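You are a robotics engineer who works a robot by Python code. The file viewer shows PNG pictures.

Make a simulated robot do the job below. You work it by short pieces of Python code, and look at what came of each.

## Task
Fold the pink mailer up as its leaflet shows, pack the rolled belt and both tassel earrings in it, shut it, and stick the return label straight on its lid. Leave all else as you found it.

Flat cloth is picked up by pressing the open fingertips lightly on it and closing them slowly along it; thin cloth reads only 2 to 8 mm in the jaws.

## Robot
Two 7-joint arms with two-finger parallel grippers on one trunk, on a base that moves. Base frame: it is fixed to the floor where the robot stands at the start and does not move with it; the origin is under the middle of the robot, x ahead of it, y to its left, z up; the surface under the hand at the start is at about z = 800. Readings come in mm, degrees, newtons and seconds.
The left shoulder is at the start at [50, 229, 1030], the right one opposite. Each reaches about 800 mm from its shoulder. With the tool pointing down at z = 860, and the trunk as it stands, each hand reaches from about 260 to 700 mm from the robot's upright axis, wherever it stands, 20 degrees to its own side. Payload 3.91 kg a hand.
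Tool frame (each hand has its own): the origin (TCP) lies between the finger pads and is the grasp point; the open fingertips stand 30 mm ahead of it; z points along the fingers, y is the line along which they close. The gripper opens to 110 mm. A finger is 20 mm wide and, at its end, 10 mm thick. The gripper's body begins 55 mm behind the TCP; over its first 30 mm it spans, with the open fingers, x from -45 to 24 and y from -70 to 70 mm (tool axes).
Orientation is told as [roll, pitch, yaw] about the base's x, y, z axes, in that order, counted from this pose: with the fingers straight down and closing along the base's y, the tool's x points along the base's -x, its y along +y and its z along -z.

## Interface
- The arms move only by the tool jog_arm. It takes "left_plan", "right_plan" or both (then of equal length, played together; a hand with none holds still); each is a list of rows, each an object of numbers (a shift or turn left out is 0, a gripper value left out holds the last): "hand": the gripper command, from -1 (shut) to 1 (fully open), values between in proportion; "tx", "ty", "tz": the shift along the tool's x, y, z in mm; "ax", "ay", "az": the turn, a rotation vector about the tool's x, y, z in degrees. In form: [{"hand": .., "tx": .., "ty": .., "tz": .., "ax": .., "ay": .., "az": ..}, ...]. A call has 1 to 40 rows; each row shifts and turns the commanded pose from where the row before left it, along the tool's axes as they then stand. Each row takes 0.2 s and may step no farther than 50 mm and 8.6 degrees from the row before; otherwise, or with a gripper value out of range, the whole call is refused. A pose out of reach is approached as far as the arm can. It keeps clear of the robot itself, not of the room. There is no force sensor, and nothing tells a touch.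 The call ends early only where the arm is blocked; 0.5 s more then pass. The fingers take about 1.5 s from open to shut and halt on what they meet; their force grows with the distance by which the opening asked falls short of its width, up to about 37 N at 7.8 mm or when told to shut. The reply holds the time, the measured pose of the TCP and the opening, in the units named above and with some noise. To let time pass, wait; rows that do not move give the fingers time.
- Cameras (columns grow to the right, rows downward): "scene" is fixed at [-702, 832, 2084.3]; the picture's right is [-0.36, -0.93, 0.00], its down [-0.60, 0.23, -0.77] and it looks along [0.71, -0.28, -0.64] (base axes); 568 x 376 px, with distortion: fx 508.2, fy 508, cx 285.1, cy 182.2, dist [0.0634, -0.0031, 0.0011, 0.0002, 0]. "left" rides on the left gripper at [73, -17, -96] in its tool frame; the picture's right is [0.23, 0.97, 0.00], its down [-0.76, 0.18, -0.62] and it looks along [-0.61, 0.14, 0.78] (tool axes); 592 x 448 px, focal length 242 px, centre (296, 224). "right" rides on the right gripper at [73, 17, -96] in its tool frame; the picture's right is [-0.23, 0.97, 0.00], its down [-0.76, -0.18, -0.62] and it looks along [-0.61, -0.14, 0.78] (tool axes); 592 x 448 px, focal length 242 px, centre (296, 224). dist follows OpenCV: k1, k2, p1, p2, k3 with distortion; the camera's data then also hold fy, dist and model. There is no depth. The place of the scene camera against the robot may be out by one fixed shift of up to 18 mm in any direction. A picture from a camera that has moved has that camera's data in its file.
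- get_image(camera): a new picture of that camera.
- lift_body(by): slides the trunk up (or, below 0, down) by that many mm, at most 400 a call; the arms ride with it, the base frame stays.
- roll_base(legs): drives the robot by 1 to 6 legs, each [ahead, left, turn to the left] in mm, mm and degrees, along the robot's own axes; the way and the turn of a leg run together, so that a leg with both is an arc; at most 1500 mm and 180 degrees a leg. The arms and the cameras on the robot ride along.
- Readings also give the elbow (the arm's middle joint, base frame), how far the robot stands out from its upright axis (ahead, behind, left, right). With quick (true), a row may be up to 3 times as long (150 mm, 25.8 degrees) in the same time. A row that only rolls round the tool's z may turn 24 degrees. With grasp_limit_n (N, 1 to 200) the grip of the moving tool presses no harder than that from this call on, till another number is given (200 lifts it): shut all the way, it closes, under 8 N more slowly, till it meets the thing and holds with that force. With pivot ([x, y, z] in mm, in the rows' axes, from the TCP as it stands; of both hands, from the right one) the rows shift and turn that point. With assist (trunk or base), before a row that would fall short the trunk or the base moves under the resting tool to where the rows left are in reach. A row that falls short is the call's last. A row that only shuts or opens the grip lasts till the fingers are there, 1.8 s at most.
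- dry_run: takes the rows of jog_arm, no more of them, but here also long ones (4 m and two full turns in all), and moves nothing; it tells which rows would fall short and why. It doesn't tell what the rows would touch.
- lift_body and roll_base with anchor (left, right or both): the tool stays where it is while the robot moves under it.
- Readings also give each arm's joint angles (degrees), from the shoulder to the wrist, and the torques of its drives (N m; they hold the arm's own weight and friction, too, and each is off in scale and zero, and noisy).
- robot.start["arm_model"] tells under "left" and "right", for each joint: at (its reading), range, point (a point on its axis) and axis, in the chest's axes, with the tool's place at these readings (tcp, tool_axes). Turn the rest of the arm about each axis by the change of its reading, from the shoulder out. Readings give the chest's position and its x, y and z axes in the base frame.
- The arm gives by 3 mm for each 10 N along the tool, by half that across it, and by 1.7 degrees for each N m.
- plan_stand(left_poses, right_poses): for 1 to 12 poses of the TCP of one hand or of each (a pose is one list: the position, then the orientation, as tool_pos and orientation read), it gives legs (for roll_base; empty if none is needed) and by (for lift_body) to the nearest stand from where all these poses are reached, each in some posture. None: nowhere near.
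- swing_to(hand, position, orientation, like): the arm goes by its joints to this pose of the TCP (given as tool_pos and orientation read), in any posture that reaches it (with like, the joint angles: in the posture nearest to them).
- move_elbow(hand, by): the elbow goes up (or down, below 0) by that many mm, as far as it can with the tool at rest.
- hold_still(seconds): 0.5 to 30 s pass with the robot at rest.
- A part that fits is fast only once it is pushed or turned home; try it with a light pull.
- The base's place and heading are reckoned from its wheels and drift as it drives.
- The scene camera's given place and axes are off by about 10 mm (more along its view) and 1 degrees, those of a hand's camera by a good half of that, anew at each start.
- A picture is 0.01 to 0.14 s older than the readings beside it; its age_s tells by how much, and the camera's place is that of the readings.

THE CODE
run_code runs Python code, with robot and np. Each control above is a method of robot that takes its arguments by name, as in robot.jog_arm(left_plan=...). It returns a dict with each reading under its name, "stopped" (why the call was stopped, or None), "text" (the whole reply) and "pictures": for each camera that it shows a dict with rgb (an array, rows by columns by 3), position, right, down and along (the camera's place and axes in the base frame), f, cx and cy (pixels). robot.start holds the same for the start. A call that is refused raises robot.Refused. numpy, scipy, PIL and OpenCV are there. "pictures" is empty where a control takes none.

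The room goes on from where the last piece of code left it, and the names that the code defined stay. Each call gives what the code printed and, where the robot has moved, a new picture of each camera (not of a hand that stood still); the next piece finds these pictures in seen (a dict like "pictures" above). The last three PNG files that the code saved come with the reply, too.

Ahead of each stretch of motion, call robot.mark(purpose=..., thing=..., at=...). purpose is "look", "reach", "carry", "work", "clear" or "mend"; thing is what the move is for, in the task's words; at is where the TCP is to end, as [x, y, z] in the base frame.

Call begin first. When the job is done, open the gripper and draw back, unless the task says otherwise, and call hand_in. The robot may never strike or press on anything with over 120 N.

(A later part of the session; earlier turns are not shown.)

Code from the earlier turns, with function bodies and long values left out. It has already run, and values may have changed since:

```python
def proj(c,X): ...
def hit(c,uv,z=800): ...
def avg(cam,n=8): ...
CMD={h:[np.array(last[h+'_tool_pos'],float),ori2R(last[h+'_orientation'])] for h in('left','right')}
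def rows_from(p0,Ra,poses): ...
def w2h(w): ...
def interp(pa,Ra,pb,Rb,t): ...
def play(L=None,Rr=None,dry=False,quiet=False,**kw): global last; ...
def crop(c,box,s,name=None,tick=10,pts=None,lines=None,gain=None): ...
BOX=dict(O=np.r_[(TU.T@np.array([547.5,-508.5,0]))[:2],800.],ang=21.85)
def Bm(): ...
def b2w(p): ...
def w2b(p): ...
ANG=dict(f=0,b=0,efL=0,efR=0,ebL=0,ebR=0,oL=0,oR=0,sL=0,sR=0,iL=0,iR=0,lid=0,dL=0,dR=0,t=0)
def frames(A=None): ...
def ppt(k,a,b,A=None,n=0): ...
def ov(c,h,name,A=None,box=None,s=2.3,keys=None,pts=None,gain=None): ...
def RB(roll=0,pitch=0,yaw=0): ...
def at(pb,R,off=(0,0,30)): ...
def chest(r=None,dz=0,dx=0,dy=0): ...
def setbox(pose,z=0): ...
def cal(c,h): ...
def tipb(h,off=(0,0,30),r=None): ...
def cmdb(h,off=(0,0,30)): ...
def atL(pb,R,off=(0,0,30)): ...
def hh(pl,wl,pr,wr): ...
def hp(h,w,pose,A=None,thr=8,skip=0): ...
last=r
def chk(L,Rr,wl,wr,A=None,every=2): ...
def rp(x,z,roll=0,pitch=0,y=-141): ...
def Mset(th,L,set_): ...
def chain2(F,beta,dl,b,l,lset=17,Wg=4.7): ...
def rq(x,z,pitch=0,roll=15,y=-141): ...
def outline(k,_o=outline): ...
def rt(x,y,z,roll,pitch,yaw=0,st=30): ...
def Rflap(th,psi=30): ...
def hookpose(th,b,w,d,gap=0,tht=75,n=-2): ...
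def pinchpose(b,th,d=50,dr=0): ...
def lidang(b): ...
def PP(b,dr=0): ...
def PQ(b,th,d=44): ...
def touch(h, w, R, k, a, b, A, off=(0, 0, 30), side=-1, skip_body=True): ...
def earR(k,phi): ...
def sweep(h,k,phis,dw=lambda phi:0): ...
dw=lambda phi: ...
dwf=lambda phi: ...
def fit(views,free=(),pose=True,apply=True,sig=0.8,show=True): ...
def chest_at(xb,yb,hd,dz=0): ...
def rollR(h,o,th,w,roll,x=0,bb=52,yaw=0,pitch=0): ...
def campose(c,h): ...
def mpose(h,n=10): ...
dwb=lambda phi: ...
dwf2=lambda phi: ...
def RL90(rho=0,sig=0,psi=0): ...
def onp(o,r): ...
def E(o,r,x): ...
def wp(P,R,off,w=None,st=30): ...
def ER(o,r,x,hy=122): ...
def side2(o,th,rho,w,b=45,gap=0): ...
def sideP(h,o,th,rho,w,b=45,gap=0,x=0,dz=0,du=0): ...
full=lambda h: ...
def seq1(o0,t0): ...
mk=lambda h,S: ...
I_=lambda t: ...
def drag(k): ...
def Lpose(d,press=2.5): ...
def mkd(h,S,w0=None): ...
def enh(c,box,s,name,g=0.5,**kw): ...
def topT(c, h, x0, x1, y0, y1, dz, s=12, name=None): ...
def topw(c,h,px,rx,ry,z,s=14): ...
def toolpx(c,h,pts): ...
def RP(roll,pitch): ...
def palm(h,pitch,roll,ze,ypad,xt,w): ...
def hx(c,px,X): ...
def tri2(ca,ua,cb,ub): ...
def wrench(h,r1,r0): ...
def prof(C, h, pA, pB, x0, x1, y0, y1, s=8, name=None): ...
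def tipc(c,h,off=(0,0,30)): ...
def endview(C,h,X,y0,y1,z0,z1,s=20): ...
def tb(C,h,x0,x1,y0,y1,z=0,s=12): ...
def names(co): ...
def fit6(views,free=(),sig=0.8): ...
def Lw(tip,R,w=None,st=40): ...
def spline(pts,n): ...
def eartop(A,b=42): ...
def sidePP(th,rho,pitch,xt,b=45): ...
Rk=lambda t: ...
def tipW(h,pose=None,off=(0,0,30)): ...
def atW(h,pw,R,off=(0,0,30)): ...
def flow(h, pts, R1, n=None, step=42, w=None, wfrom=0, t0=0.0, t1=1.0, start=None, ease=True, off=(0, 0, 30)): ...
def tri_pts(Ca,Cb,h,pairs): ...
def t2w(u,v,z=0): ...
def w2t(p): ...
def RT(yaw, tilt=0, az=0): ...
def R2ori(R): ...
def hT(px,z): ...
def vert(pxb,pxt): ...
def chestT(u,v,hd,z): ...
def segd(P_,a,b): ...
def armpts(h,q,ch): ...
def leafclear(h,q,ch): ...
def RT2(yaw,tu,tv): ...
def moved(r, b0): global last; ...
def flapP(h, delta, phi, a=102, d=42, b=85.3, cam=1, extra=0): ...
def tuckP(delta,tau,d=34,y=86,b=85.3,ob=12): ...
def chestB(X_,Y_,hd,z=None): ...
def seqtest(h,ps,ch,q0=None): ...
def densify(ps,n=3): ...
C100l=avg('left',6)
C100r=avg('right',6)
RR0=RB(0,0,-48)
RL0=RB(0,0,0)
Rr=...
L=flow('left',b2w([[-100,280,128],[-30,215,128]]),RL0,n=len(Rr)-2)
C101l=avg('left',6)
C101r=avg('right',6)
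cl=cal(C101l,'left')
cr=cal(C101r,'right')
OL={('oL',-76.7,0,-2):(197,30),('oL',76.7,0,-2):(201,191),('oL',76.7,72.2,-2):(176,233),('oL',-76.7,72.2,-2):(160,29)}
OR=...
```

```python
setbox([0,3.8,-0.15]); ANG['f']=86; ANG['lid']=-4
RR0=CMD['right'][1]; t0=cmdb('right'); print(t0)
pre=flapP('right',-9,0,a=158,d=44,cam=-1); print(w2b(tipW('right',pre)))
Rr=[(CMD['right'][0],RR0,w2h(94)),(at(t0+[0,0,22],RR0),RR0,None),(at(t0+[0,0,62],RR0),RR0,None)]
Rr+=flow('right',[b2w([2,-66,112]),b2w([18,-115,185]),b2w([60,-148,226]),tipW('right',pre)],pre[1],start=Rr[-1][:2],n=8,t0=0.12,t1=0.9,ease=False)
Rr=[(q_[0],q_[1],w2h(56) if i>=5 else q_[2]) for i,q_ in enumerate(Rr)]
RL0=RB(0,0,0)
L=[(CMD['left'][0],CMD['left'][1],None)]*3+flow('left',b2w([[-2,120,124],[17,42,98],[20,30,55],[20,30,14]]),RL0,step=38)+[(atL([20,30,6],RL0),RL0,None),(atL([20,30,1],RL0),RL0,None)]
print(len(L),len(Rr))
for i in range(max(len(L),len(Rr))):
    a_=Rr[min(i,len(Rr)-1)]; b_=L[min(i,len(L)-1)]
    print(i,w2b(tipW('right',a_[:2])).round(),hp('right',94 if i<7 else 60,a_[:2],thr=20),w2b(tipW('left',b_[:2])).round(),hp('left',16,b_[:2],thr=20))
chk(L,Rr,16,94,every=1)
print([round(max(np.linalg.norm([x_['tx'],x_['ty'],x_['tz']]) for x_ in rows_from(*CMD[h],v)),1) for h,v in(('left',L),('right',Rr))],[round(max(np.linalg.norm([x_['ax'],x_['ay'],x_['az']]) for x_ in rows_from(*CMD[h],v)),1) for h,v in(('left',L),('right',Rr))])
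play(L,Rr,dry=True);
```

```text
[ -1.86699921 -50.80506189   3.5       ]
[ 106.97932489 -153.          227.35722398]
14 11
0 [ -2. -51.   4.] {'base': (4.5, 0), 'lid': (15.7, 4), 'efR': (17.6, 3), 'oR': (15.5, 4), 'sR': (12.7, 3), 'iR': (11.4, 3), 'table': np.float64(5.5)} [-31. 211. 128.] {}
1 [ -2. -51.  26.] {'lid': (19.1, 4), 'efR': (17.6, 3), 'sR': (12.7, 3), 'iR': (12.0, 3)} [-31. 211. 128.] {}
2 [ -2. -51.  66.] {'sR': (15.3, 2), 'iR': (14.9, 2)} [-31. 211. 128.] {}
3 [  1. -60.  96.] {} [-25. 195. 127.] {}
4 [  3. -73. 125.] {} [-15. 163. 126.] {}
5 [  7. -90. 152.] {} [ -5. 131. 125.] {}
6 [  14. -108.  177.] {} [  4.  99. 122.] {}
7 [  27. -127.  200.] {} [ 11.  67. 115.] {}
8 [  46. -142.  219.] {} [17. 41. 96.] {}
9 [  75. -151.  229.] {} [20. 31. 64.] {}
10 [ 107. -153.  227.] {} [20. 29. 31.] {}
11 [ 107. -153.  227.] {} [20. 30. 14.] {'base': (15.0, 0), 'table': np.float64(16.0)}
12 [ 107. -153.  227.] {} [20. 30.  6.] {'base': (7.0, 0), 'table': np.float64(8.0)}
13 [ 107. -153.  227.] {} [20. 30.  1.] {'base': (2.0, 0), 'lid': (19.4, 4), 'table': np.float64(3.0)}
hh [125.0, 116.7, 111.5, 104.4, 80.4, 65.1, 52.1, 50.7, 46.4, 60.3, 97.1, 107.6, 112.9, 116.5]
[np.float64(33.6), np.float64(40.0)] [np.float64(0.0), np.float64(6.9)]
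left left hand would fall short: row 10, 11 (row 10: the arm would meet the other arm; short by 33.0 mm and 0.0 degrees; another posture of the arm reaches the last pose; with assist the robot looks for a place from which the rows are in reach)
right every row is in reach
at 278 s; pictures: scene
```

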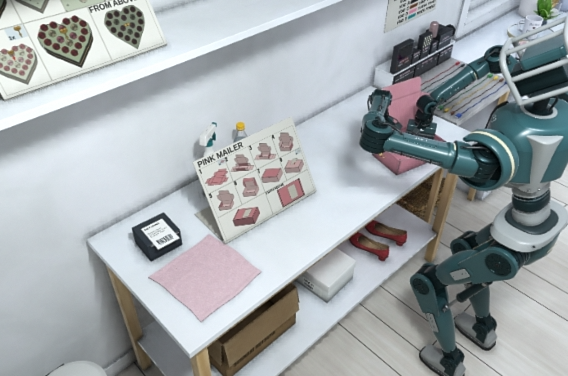

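```python
L=[L[0]]+L
n_=len(L); Rr2=Rr+[(Rr[-1][0],Rr[-1][1],None)]*(n_-len(Rr))
chk(L,Rr2,16,94,every=1)
r=robot.dry_run(left_plan=rows_from(*CMD['left'],L),right_plan=rows_from(*CMD['right'],Rr2)); print(r['text'])
```

```text
hh [125.0, 116.7, 111.5, 120.3, 112.4, 97.3, 83.6, 77.4, 73.0, 66.2, 84.7, 97.1, 107.6, 112.9, 116.5]
every row is in reach
at 278 s; pictures: scene
```

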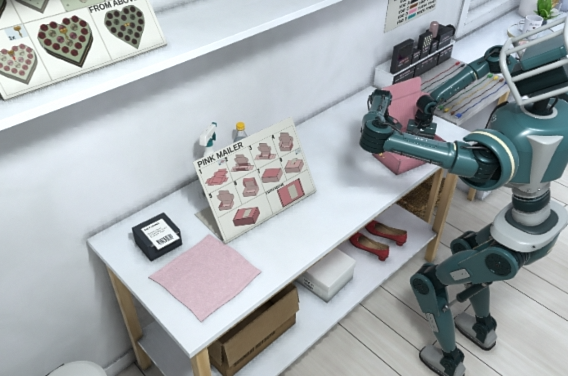

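```python
robot.mark(purpose='carry',thing='second tassel earring',at=[float(v) for v in L[-1][0]])
r=play(L,Rr2); print(tipb('right'),tipb('left'))
C102l=avg('left',6); C102r=avg('right',6)
ov(C102l,'left','a.png',box=(0,0,592,330),s=2.0); ov(C102r,'right','b.png',box=(0,0,592,330),s=2.0)
```

```text
left pos [ 679.3 -215.6  834.1] ori [0.0, -0.1, 11.1] w 16.1 | err [ 1.4 -1.6  1.5] [ 0.  -0.1  0.2] q [85, 4, -107, 71, 91, -72, 56]
right pos [ 802.4 -377.8 1060.1] ori [-9.0, 0.1, -78.8] w 55.8 | err [-0.7  1.  -0.3] [0.1 0.  0.3] q [115, 29, -117, 67, -58, 92, -48]
t 281.5 stopped None chest [217.3, -381.2, 1150.7]
[ 106.53331862 -151.83283582  227.08380442] [21.10855776 28.17259955  2.5144552 ]
at 281 s; pictures: scene, right, left, a.png, b.png
```

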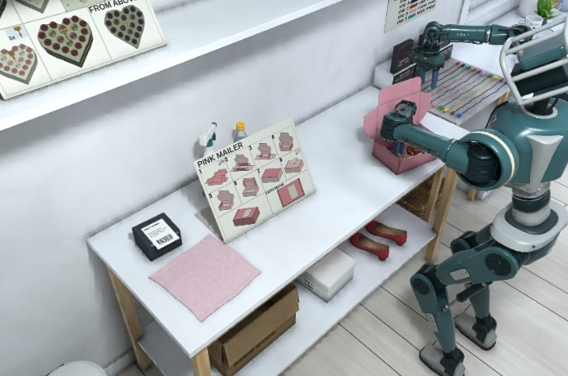

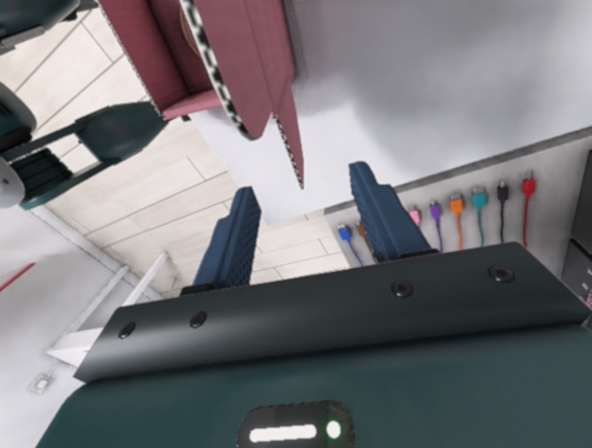

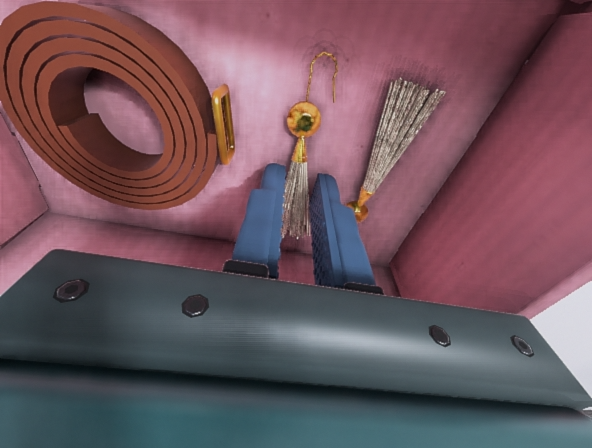

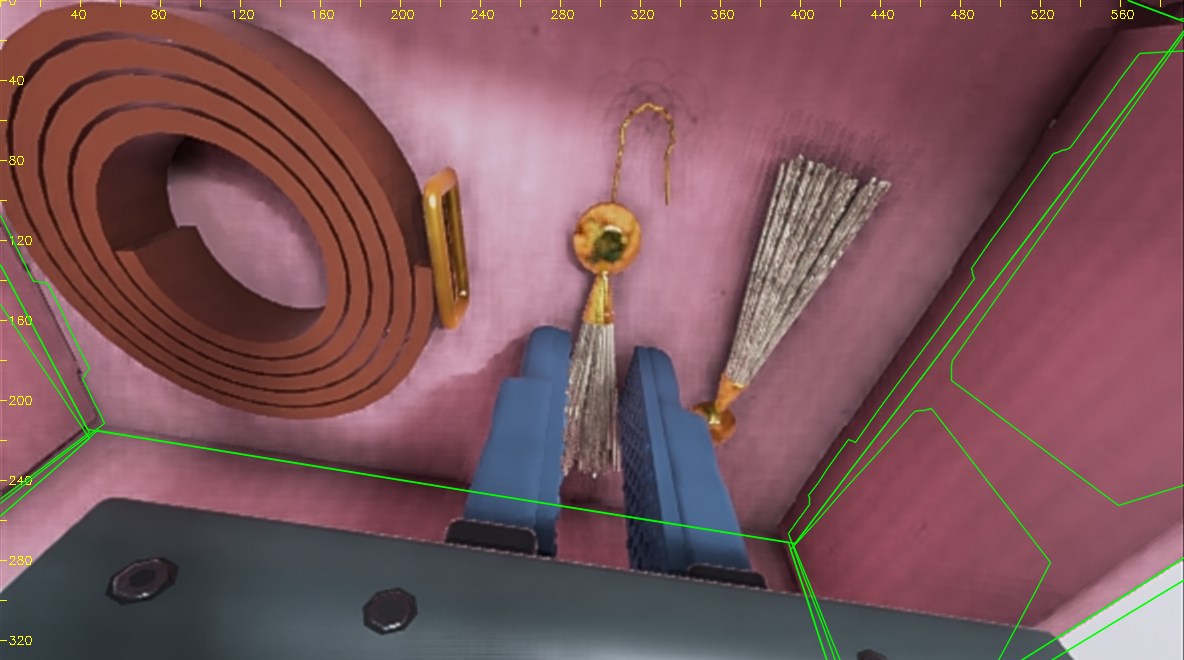

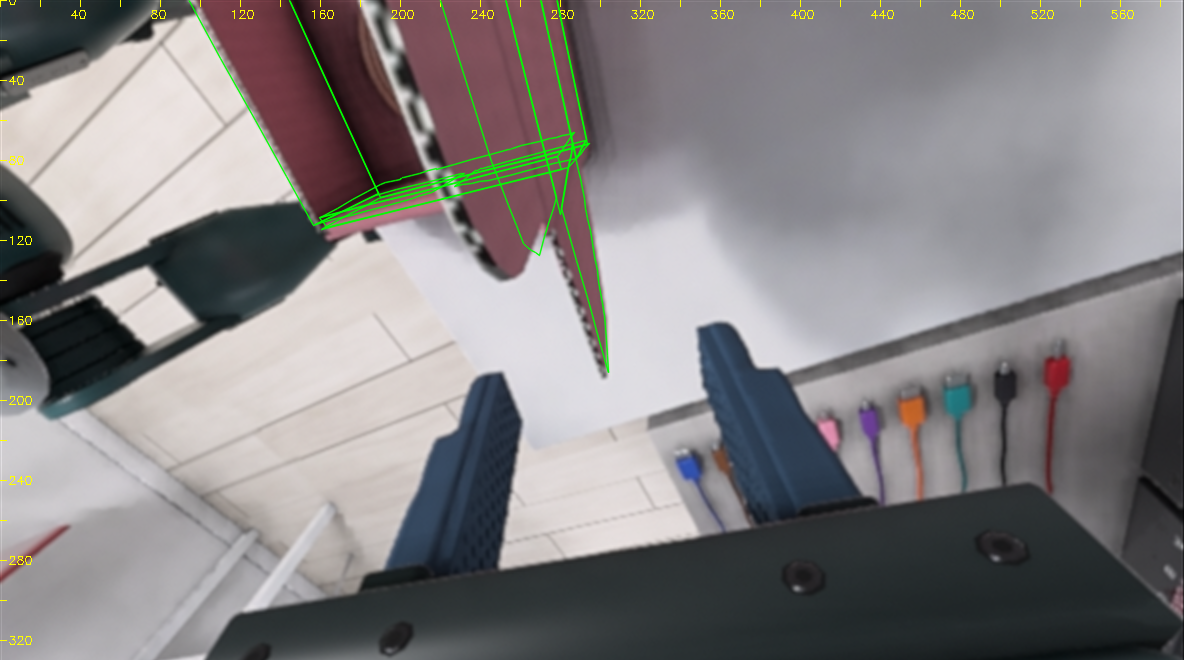

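```python
crop(C102r,(200,60,330,200),7,'a.png',gain=1.5);crop(C102r,(85,0,235,130),7,'b.png',gain=1.5);crop(C102l,(360,200,592,340),5,'c.png',gain=2);
```

```text
at 281 s; pictures: a.png, b.png, c.png
```

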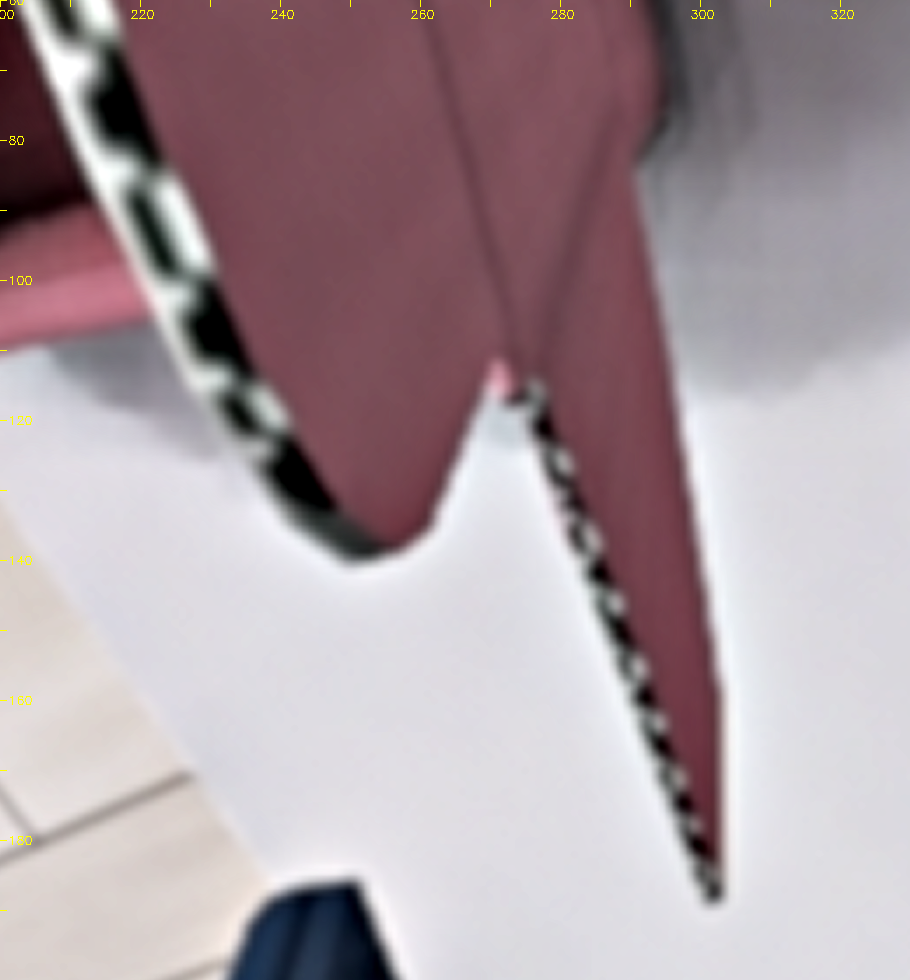

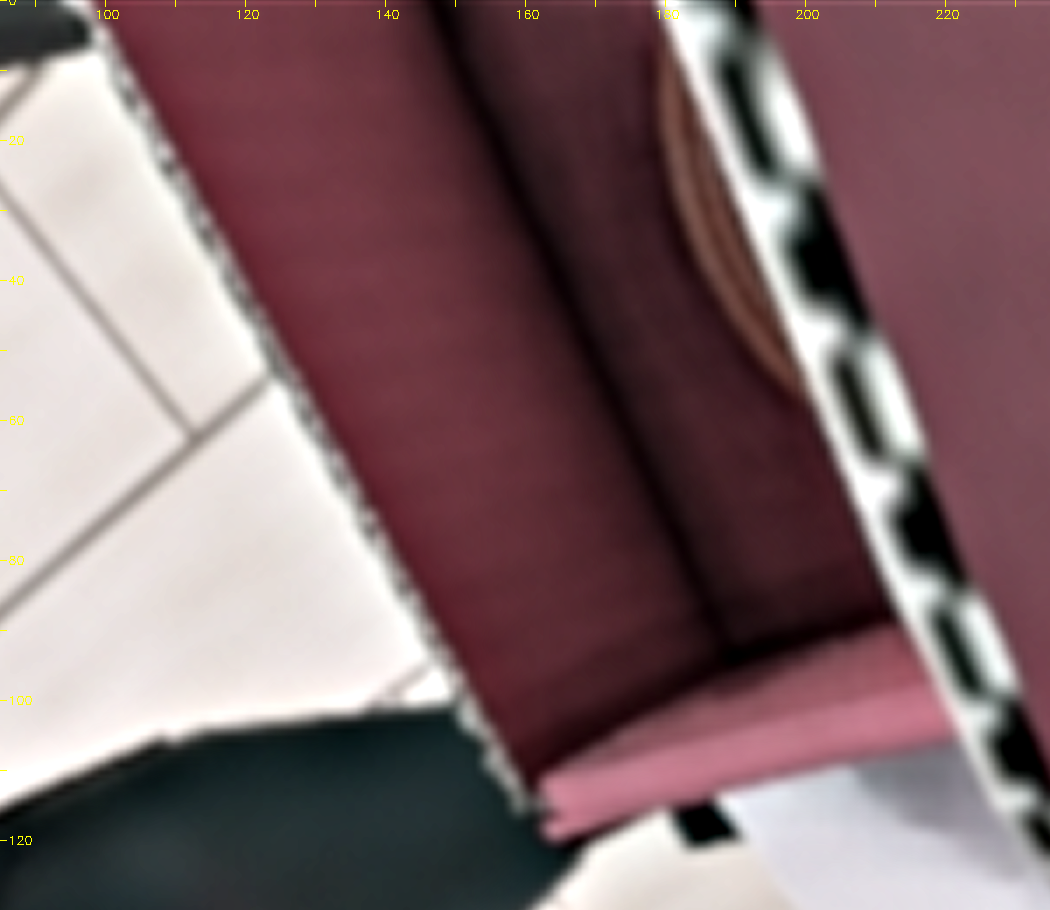

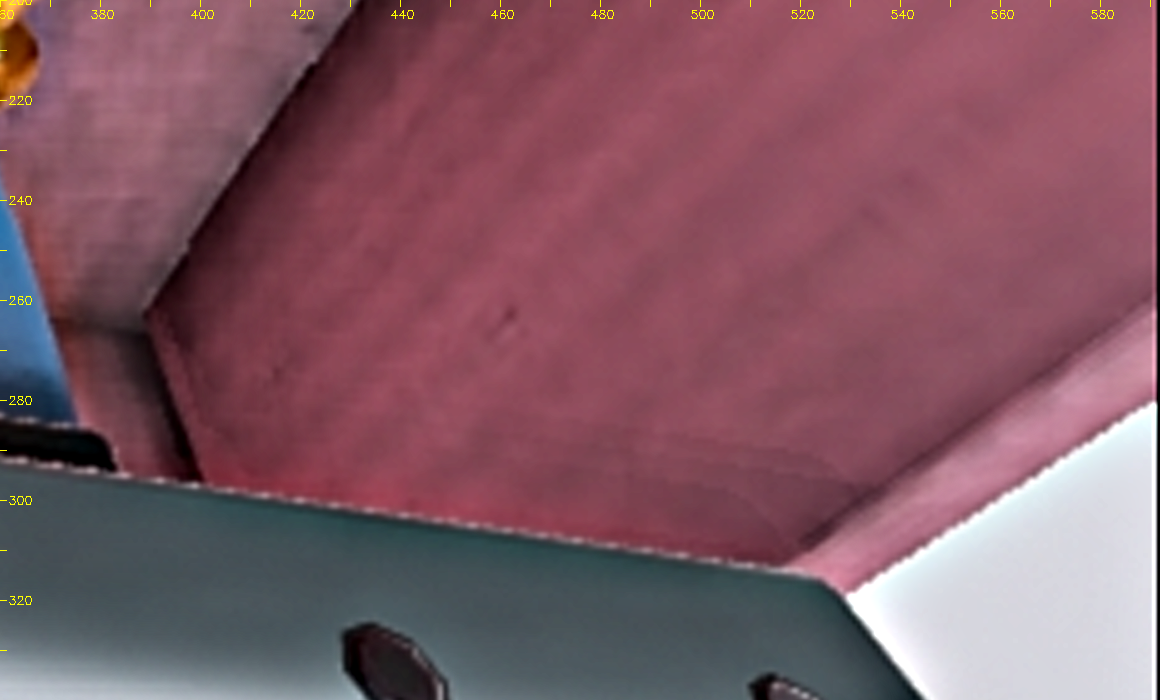

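```python
OR={('dR',119,63.5,-1):(301.7,188.5),('dR',140.5,0,-1):(275.5,116),('f',-115.7,72,-1):(160,116),
    ('line',('t',100,66,-1),('t',-100,66,-1)):[(185.5,0),(209,60),(226,100)],
    ('line',('t',100,0,-2),('t',-100,0,-2)):[(261.5,62),(270,97)],
    ('line',('dR',0,0,-2),('dR',140,0,-2)):[(287,75),(278,105)],
    ('line',('f',115.7,72,-1),('f',-115.7,72,-1)):[(97,0),(129,60),(151,100)],
    ('line',('f',115.7,0,0),('f',-115.7,0,0)):[(148,0),(171,55),(188,90)],
    ('line',('oR',-70,74,-2),('oR',70,74,-2)):[(165,120),(200,110),(220,106)]}
OL={('line',('b',115.7,0,0),('b',-115.7,0,0)):[(60,214),(200,237),(380,265)],
    ('line',('oL',-70,74,-2),('oL',70,74,-2)):[(530,319),(590,281)]}
p_=fit([(C102l,'left',OL),(C102r,'right',OR)],free=('f','lid','t','dR'),apply=False)
p_=fit([(C102r,'right',OR)],free=('f','lid','t','dR'),apply=False)
```

```text
pose [-0.4 -4.9  0.2] +- [1.4 1.6 0.3] {'f': '86.8+-1.3', 'lid': '-1.6+-0.5', 't': '0.0+-0.9', 'dR': '-0.8+-0.8'} cam [[0.1, 0.5, 2.4], [-0.1, -0.5, 2.7]]
res [-0.   0.4  2.   0.  -0.5  0.6  0.1  0.2  0.  -0.4  2.3  0.2  1.  -0.7 -4.3  0.1 -0.3  0.7  0.3 -1.4 -0.7  0.4  2.7  1.2 -0.7  0.1  0.3 -1.8 -0.1 -0.9  0.2
 -1.1 -0.2 -0.  -0.1  0.   0.   0.   0.  -0. ]
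pose [-0.2 -4.5 -0. ] +- [2.4 1.6 0.5] {'f': '86.9+-1.3', 'lid': '-1.7+-0.7', 't': '0.2+-1.3', 'dR': '-1.0+-1.1'} cam [[0.0, 0.0, 2.9]]
res [-0.   0.   2.4  0.2  1.3 -0.6 -3.5 -0.2 -0.5  0.8  0.2 -1.5 -0.7  0.3  2.7  1.5 -0.5  0.2  0.3 -1.6 -0.1 -1.   0.4 -1.  -0.2 -0.  -0.1 -0.   0.   0.   0.
 -0. ]
at 281 s; pictures: none, as the robot has not moved
```

```python
ANG.update(lid=-1.7,t=0,dR=-1,dL=0,f=86.4)
DH={'right':np.array([-0.2,-4.5,-2.9]),'left':np.zeros(3)}
RL0=CMD['left'][1]; t0=cmdb('left'); print(t0)
pre=flapP('left',-6.4,0,a=156,d=46,cam=1); print(w2b(tipW('left',pre)))
L=[(CMD['left'][0],RL0,w2h(30)),(atL(t0+[0,0,22],RL0),RL0,None),(atL(t0+[-2,3,62],RL0),RL0,None)]
L+=flow('left',[b2w([16,56,108]),b2w([22,125,170]),b2w([56,160,220]),tipW('left',pre)],pre[1],start=L[-1][:2],n=12,t0=0.0,t1=0.95,ease=False)
L=[(q_[0],q_[1],w2h(56) if i>=6 else q_[2]) for i,q_ in enumerate(L)]
for i,b_ in enumerate(L): print(i,w2b(tipW('left',b_[:2])).round(),hp('left',30 if i<6 else 56,b_[:2],thr=22))
chk(L,None,56,56,every=1)
print(max(np.linalg.norm([x_['ax'],x_['ay'],x_['az']]) for x_ in rows_from(*CMD['left'],L)))
play(L,None,dry=True);
for h,cam in(('left',1),('right',-1)):
    for dl,ph in((-6.4,0),(-6.4,30),(-6.4,60),(-6.4,100),(20,100),(52,100)):
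        print(h,dl,ph,hp(h,3,flapP(h,dl,ph,a=104,d=44,cam=cam),A={'lid':dl+4.7,'dL':ph,'dR':ph},thr=14))
```

```text
[20. 30.  1.]
[ 99.65791241 155.         226.37522709]
0 [20. 30.  1.] {'base': (2.0, 0), 'lid': (18.9, 4), 'table': np.float64(3.0)}
1 [20. 30. 23.] {'lid': (21.3, 4)}
2 [18. 33. 63.] {}
3 [17. 42. 83.] {}
4 [ 16.  52. 102.] {'lid': (19.3, 4)}
5 [ 16.  66. 119.] {'lid': (15.7, 4), 't': (17.1, 4), 'dL': (18.4, 4)}
6 [ 16.  82. 134.] {'lid': (12.6, 4), 't': (12.9, 4), 'dL': (13.1, 4)}
7 [ 17.  99. 147.] {'lid': (14.4, 4), 't': (13.4, 4), 'dL': (19.7, 4)}
8 [ 19. 115. 161.] {'t': (16.5, 4)}
9 [ 24. 131. 176.] {'t': (19.9, 4)}
10 [ 31. 144. 192.] {}
11 [ 41. 154. 208.] {'dL': (18.7, 0)}
12 [ 57. 160. 221.] {'dL': (20.9, 0)}
13 [ 78. 159. 225.] {}
14 [100. 155. 226.] {}
hh [116.5, 101.9, 87.6, 91.9, 100.6, 112.0, 125.8, 137.9, 150.1, 162.2, 172.5, 178.9, 178.8, 172.0, 166.0]
7.9103979169969065
left every row is in reach
left -6.4 0 {'t': (3.8, 4), 'dL': (1.5, 2)}
left -6.4 30 {'t': (3.7, 4), 'dL': (1.5, 2)}
left -6.4 60 {'t': (2.3, 4), 'dL': (1.5, 0)}
left -6.4 100 {'t': (-7.7, 4), 'dL': (1.5, 2)}
left 20 100 {'t': (-7.7, 4), 'dL': (1.5, 0)}
left 52 100 {'t': (-7.7, 4), 'dL': (1.5, 2)}
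right -6.4 0 {'t': (5.5, 7), 'dR': (1.5, 2)}
right -6.4 30 {'t': (9.9, 8), 'dR': (1.5, 2)}
right -6.4 60 {'t': (13.0, 8), 'dR': (1.5, 2)}
right -6.4 100 {'t': (5.6, 5), 'dR': (1.5, 2)}
right 20 100 {'t': (5.6, 5), 'dR': (1.5, 2)}
right 52 100 {'t': (5.6, 5), 'dR': (1.5, 2)}
at 281 s; pictures: scene
```

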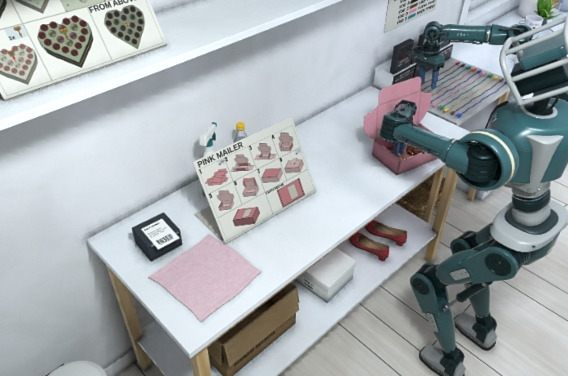

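```python
def flapQ(h,delta,phi,a=103,d=46,lean=10,b=85.3,out=0):
    cam=1 if h=='left' else -1
    k='dL' if h=='left' else 'dR'; O,u,v,n=frames({'b':b,'lid':delta+90-b,k:phi})[k]
    c,s=np.cos(np.radians(lean)),np.sin(np.radians(lean))
    z=-u*c-v*s; x_=cam*(v*c-u*s); R=Bm()@np.c_[x_,np.cross(z,x_),z]
    Pp=O+a*u+d*v-1*n-out*z+DH[h]
    return (atL if h=='left' else at)(Pp,R),R
for h in('left','right'):
    for dl,ph in((-6.4,0),(-6.4,30),(-6.4,60),(-6.4,100),(20,100),(52,100),(58,100)):
        print(h,dl,ph,hp(h,3,flapQ(h,dl,ph),A={'lid':dl+4.7,'dL':ph,'dR':ph},thr=16))
    ps=[flapQ(h,-6.4,0,out=50)]+[flapQ(h,-6.4,ph) for ph in(0,25,50,75,100)]+[flapQ(h,dl,100) for dl in(10,30,52,58)]
    if h=='left': ps=[CMD[h]]+ps
    o=seqtest(h,densify(ps),chest()); Q=np.array([a_[0] for a_ in o]); print('  ',h,'maxerr %.1f'%max(a_[1] for a_ in o),'qmin',Q.min(0).round().astype(int),'qmax',Q.max(0).round().astype(int))
for dl,ph in((-6.4,0),(-6.4,50),(-6.4,100),(52,100)): print(dl,ph,hh(flapQ('left',dl,ph),3,flapQ('right',dl,ph),3))
```

```text
left -6.4 0 {'dL': (1.5, 2)}
left -6.4 30 {'dL': (1.5, 0)}
left -6.4 60 {'dL': (1.5, 0)}
left -6.4 100 {'t': (8.3, 4), 'dL': (1.5, 2)}
left 20 100 {'t': (8.3, 4), 'dL': (1.5, 2)}
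left 52 100 {'t': (8.3, 4), 'sL': (15.3, 0), 'dL': (1.5, 2)}
left 58 100 {'t': (8.3, 4), 'efL': (9.3, 0), 'oL': (8.6, 0), 'sL': (3.3, 0), 'iL': (4.3, 0), 'dL': (1.5, 2)}
   left maxerr 0.0 qmin [  34    6 -101   38  -23 -100  -70] qmax [103  36 -75 130 108 -75 101]
right -6.4 0 {'t': (15.7, 7), 'dR': (1.4, 2)}
right -6.4 30 {'dR': (-0.9, 2)}
right -6.4 60 {'dR': (-2.5, 2)}
right -6.4 100 {'dR': (-2.9, 2)}
right 20 100 {'dR': (-3.1, 2)}
right 52 100 {'oR': (13.4, 0), 'sR': (12.0, 0), 'iR': (13.1, 0), 'dR': (-3.3, 2)}
right 58 100 {'efR': (4.9, 0), 'oR': (3.6, 0), 'sR': (0.6, 0), 'iR': (1.4, 0), 'dR': (-3.4, 2)}
   right maxerr 0.1 qmin [  93   14 -139   76 -163   81  -45] qmax [ 109   46 -101  138  -64  112  157]
-6.4 0 (212.4, 7)
-6.4 50 (174.8, 5)
-6.4 100 (83.1, 4)
52 100 (83.4, 4)
at 281 s; pictures: none, as the robot has not moved
```

```python
pre=flapQ('left',-6.4,0,out=50); print(w2b(tipW('left',pre)))
L=[(CMD['left'][0],RL0,w2h(30)),(atL(t0+[0,0,22],RL0),RL0,None),(atL(t0+[-4,3,62],RL0),RL0,None)]
L+=flow('left',[b2w([10,58,108]),b2w([14,128,170]),b2w([52,168,220]),tipW('left',pre)],pre[1],start=L[-1][:2],n=12,t0=0.0,t1=0.97,ease=False)
L=[(q_[0],q_[1],w2h(50) if i>=6 else q_[2]) for i,q_ in enumerate(L)]
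for i,b_ in enumerate(L): print(i,w2b(tipW('left',b_[:2])).round(),hp('left',30 if i<6 else 50,b_[:2],thr=22))
print(max(np.linalg.norm([x_['ax'],x_['ay'],x_['az']]) for x_ in rows_from(*CMD['left'],L)))
rr=play(L,None,dry=True)
if 'every row' in rr[0]['text']:
    robot.mark(purpose='reach',thing='left dust flap',at=[float(v) for v in L[-1][0]])
    r=play(L,None); print(tipb('left'))
    C103l=avg('left',6); C103r=avg('right',6)
    ov(C103l,'left','a.png',box=(0,0,592,330),s=2.0)
```

```text
[ 99.23883244 163.68240888 222.63904495]
0 [20. 30.  1.] {'base': (2.0, 0), 'lid': (18.9, 4), 'table': np.float64(3.0)}
1 [20. 30. 23.] {'lid': (21.3, 4)}
2 [16. 33. 63.] {}
3 [13. 43. 83.] {}
4 [ 11.  54. 103.] {}
5 [  9.  69. 120.] {}
6 [  8.  85. 135.] {}
7 [  9. 103. 149.] {}
8 [ 12. 120. 163.] {}
9 [ 17. 136. 178.] {}
10 [ 25. 150. 194.] {}
11 [ 36. 162. 210.] {}
12 [ 55. 168. 221.] {}
13 [ 77. 168. 224.] {}
14 [ 99. 164. 223.] {}
7.736815298592638
left every row is in reach
left pos [ 732.5  -61.8 1052.5] ori [-6.9, -9.9, -77.7] w 50.5 | err [-0.2  0.2 -1.1] [-0.   0.4  0.2] q [99, 8, -89, 37, 105, -101, -70]
right pos [ 802.6 -377.5 1059.9] ori [-9.0, 0.1, -78.8] w 55.8 | err [-0.5  1.3 -0.5] [0.1 0.  0.3] q [115, 29, -117, 67, -58, 93, -48]
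t 285.3 stopped None chest [218.6, -381.1, 1148.4]
[ 98.86917689 163.94918022 221.57517403]
at 285 s; pictures: scene, left, a.png
```

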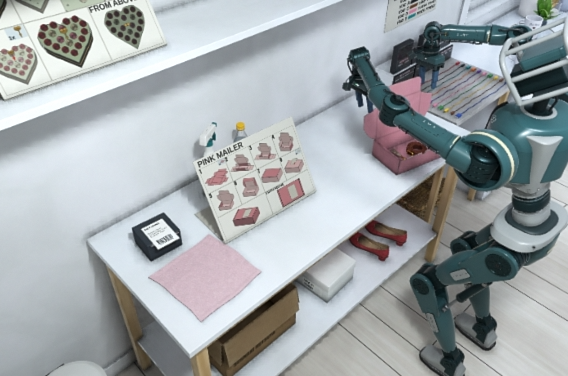

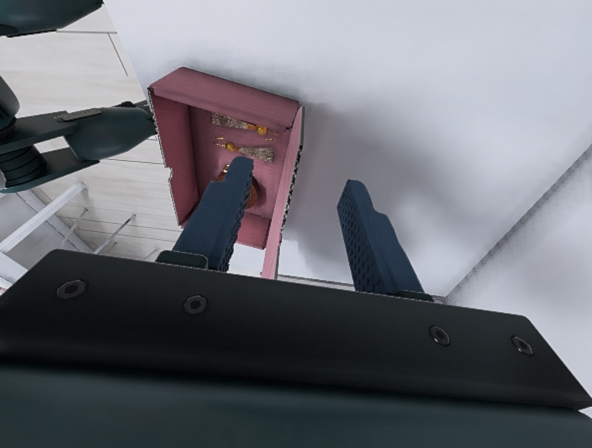

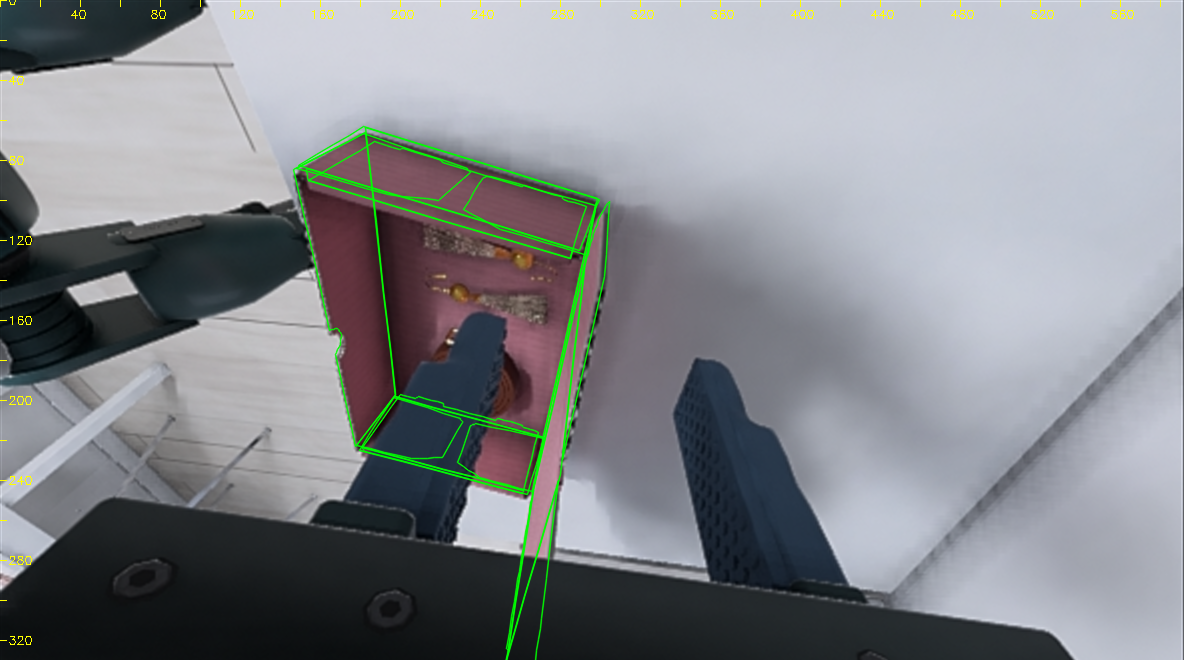

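```python
crop(C103l,(135,55,225,145),10,'a.png',gain=1.8);crop(C103l,(250,90,330,200),9,'b.png',gain=2);crop(C103l,(160,160,310,290),7,'c.png',gain=1.8);
cl=cal(C103l,'left')
for k in(('dL',119,63.5),('dL',140.5,0),('dL',65,63.5),('dL',41,50),('t',105,0),('t',104,45),('oL',76.7,72.2),('oL',-76.7,72.2),('oL',-76.7,0),('f',115.7,72),('f',-115.7,72)): print(k,proj(cl,b2w(ppt(*k,n=-1))).round(1))
```

```text
('dL', 119, 63.5) [303.8 138.2]
('dL', 140.5, 0) [282.1 229.8]
('dL', 65, 63.5) [305.7 100.9]
('dL', 41, 50) [302.4 105.1]
('t', 105, 0) [280.3 240.4]
('t', 104, 45) [273.4 299.5]
('oL', 76.7, 72.2) [289.8 124. ]
('oL', -76.7, 72.2) [148.8  81.7]
('oL', -76.7, 0) [181.3  62.3]
('f', 115.7, 72) [145.8  84.1]
('f', -115.7, 72) [177.1 222.9]
at 285 s; pictures: a.png, b.png, c.png
```

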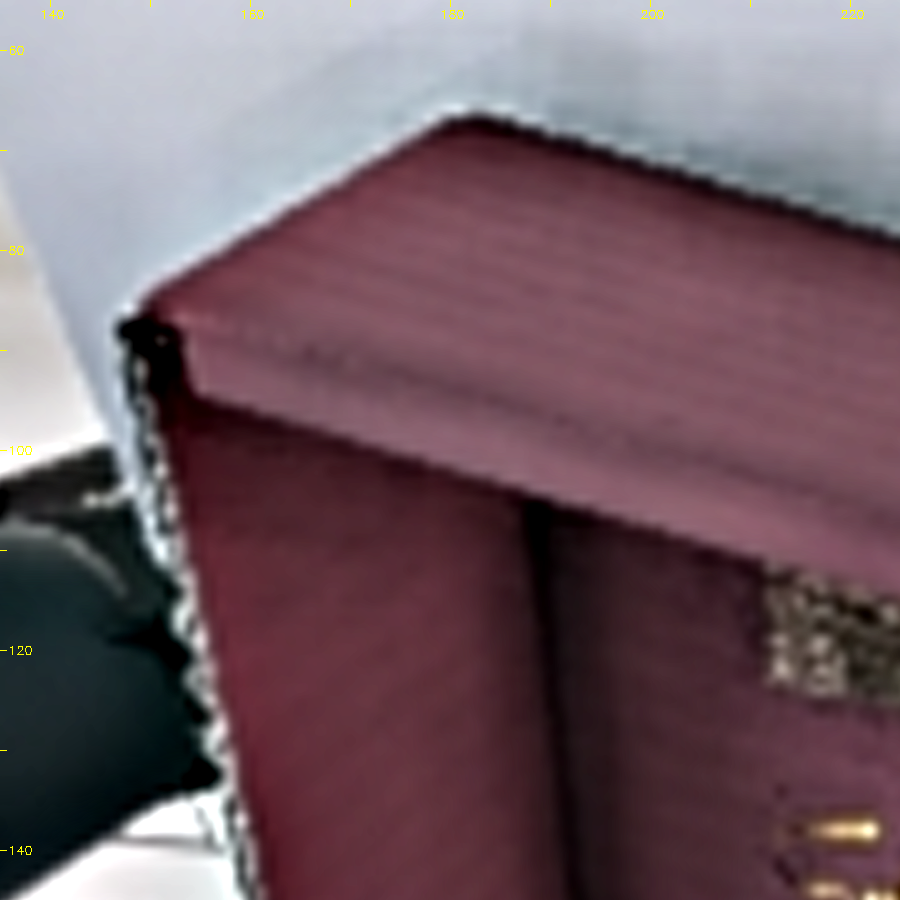

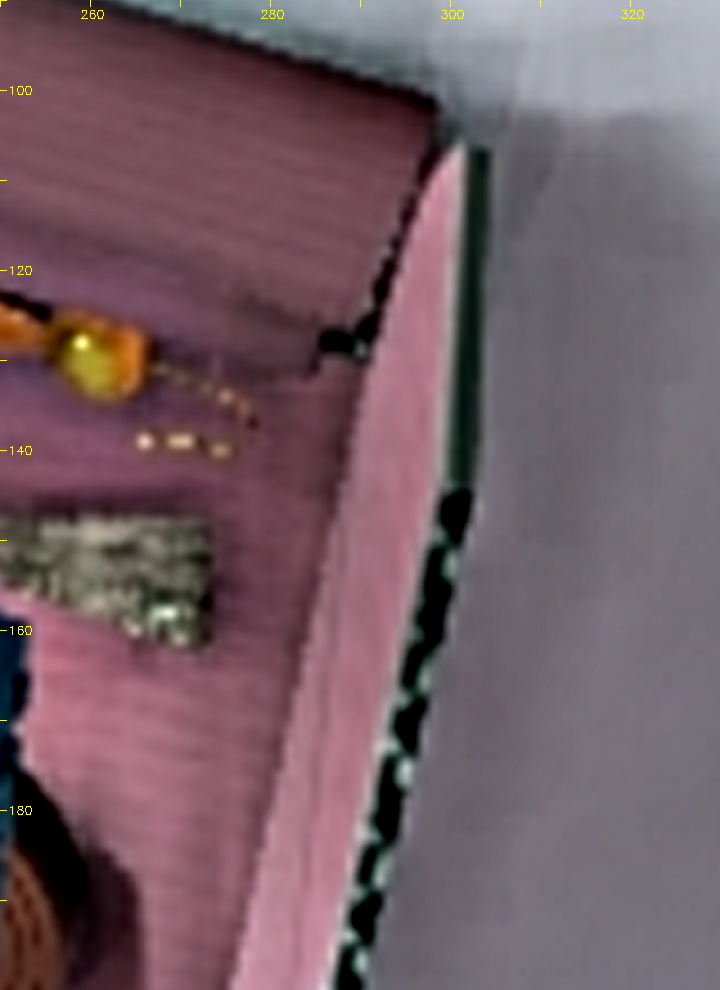

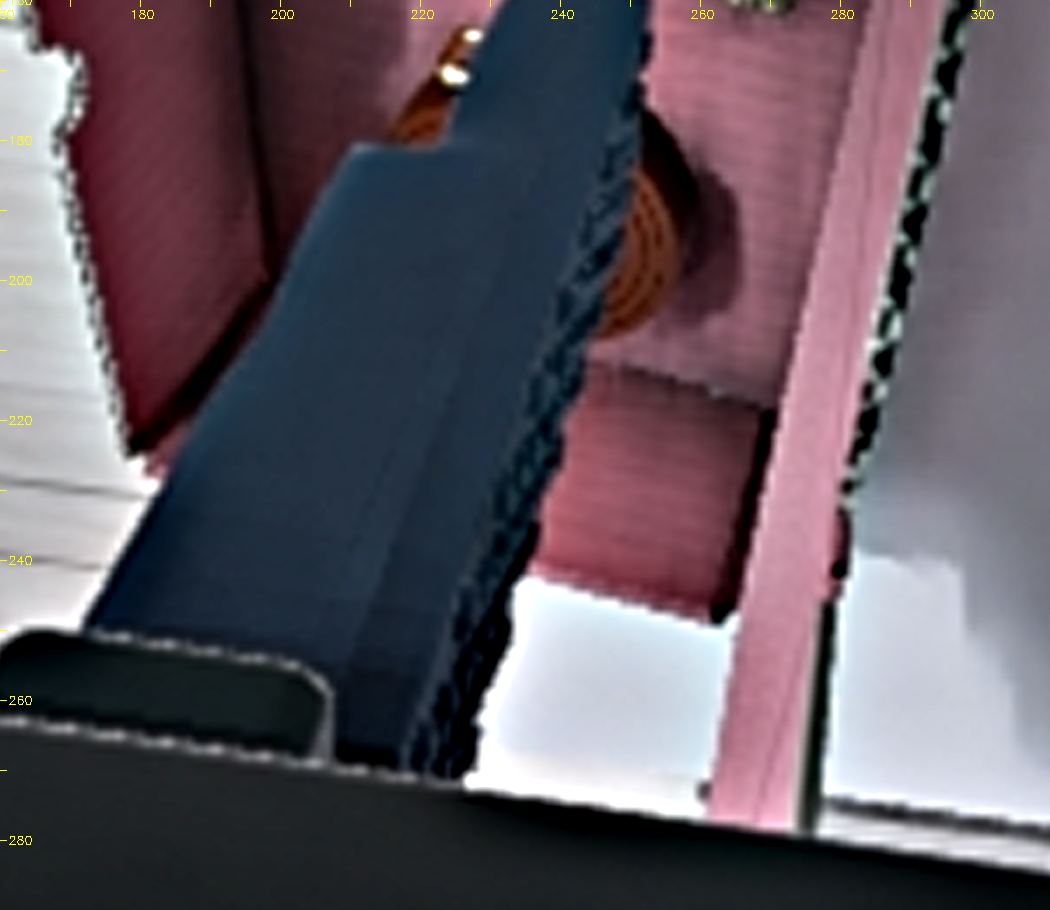

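```python
OL={('dL',119,63.5,-1):(300.7,143.5),('dL',140.5,0,-1):(281,232),('dL',65,63.5,-1):(302.8,106),('t',105,0,-1):(278.5,245),
    ('f',115.7,72,-1):(147.5,87),('f',-115.7,72,-1):(178,224),('oL',-76.7,0,-2):(181.5,65.5),('oL',76.7,0,-2):(298.5,101.5),('oL',-76.7,72.2,-2):(149.5,85),
    ('line',('f',115.7,0,0),('f',-115.7,0,0)):[(188.5,107),(192.5,143),(198,195)],
    ('line',('oR',-70,74,-2),('oR',70,74,-2)):[(236,242.5),(262,248.5)]}
p1=fit([(C103l,'left',OL)],free=('f','lid','dL'),apply=False)
p2=fit([(C103l,'left',OL),(C102r,'right',OR)],free=('f','lid','dL','dR'),apply=False)
```

```text
pose [ 0.1 -4.4  0. ] +- [1.4 1.3 0.2] {'f': '86.6+-0.8', 'lid': '-1.5+-0.3', 'dL': '0.7+-0.6'} cam [[-0.0, 0.0, 0.6]]
res [-0.   0.   0.5 -0.3 -0.  -0.3  0.8  0.4 -0.1  0.6 -2.4 -0.2  1.7 -0.2  0.5  0.4 -0.4  0.6 -0.6  0.4 -0.1 -0.9 -0.9 -0.6  0.1 -0.9  0.  -0.1  0.   0.   0.
  0. ]
pose [ 0.  -4.4  0. ] +- [1.  0.9 0.2] {'f': '86.7+-0.7', 'lid': '-1.6+-0.2', 'dL': '0.7+-0.6', 'dR': '-0.9+-0.7'} cam [[-0.0, -0.0, 0.6], [0.0, 0.0, 2.7]]
res [-0.  -0.   0.5 -0.3 -0.  -0.3  0.8  0.4 -0.1  0.6 -2.4 -0.2  1.7 -0.2  0.5  0.4 -0.4  0.5 -0.6  0.4 -0.1 -1.  -1.  -0.6  0.1 -0.9  0.   0.   2.3  0.2  1.3
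 -0.6 -3.8 -0.2 -0.5  0.7  0.2 -1.5 -0.7  0.4  2.9  1.4 -0.5  0.2  0.2 -1.5  0.1 -0.8  0.4 -1.  -0.2  0.  -0.1  0.   0.   0.   0.   0. ]
at 285 s; pictures: none, as the robot has not moved
```

```python
fit([(C103l,'left',OL),(C102r,'right',OR)],free=('f','lid','dL','dR'),apply=True,show=False)
DH={'right':np.array([0,0,-1.5]),'left':np.zeros(3)}
D0=-6.3
L=[flapQ('left',D0,0,out=o_)+(w2h(w_),) for o_,w_ in((40,40),(25,32),(10,24),(0,18))]
e_=flapQ('right',D0,0,out=25)
Rr=[tuple(interp(*CMD['right'],*e_,0.5))+(w2h(42),),e_+(w2h(32),),flapQ('right',D0,0,out=10)+(w2h(24),),flapQ('right',D0,0)+(w2h(18),)]
for h,v in(('left',L),('right',Rr)):
    for q_,w_ in zip(v,(40,32,24,18)): print(h,w2b(tipW(h,q_[:2])).round(),hp(h,w_,q_[:2],thr=20))
L.append(L[-1][:2]+(-1,)); Rr.append(Rr[-1][:2]+(-1,))
robot.mark(purpose='reach',thing='dust flaps',at=[float(v) for v in L[-1][0]])
r=play(L,Rr,grasp_limit_n=10); print(tipb('left'),tipb('right'))
C104l=avg('left',4); C104r=avg('right',4)
ov(C104l,'left','a.png',box=(0,0,592,330),s=2.0); ov(C104r,'right','b.png',box=(0,0,592,330),s=2.0)
```

```text
pose [ 0.  -4.4  0. ] +- [1.  0.9 0.2] {'f': '86.7+-0.7', 'lid': '-1.6+-0.2', 'dL': '0.7+-0.6', 'dR': '-0.9+-0.7'} cam [[-0.0, -0.0, 0.6], [0.0, 0.0, 2.7]]
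left [ 98. 162. 213.] {}
left [ 96. 159. 198.] {'dL': (15.6, 2)}
left [ 95. 157. 184.] {'dL': (11.2, 2)}
left [ 94. 155. 174.] {'dL': (8.2, 2)}
right [ 102. -154.  212.] {}
right [  96. -159.  197.] {'dR': (15.7, 0)}
right [  95. -157.  182.] {'dR': (11.3, 0)}
right [  94. -155.  172.] {'t': (16.3, 7), 'dR': (8.3, 0)}
left pos [ 728.9  -77.8 1005.1] ori [-6.5, -10.0, -77.9] w 2.7 | err [-0.6 -1.9  0.4] [-0.1  0.1  0.1] q [94, 11, -91, 46, 105, -95, -65]
right pos [ 791.6 -390.2 1005.1] ori [-6.7, 10.1, -80.0] w 2.1 | err [0.8 2.7 0.1] [0.1 0.3 0.2] q [110, 40, -116, 79, -60, 79, -46]
t 289.6 stopped None chest [218.3, -380.3, 1151.0]
[ 92.56004836 153.2086834  174.16009151] [  94.72312593 -152.38832084  172.38101963]
at 290 s; pictures: scene, right, left, a.png, b.png
```

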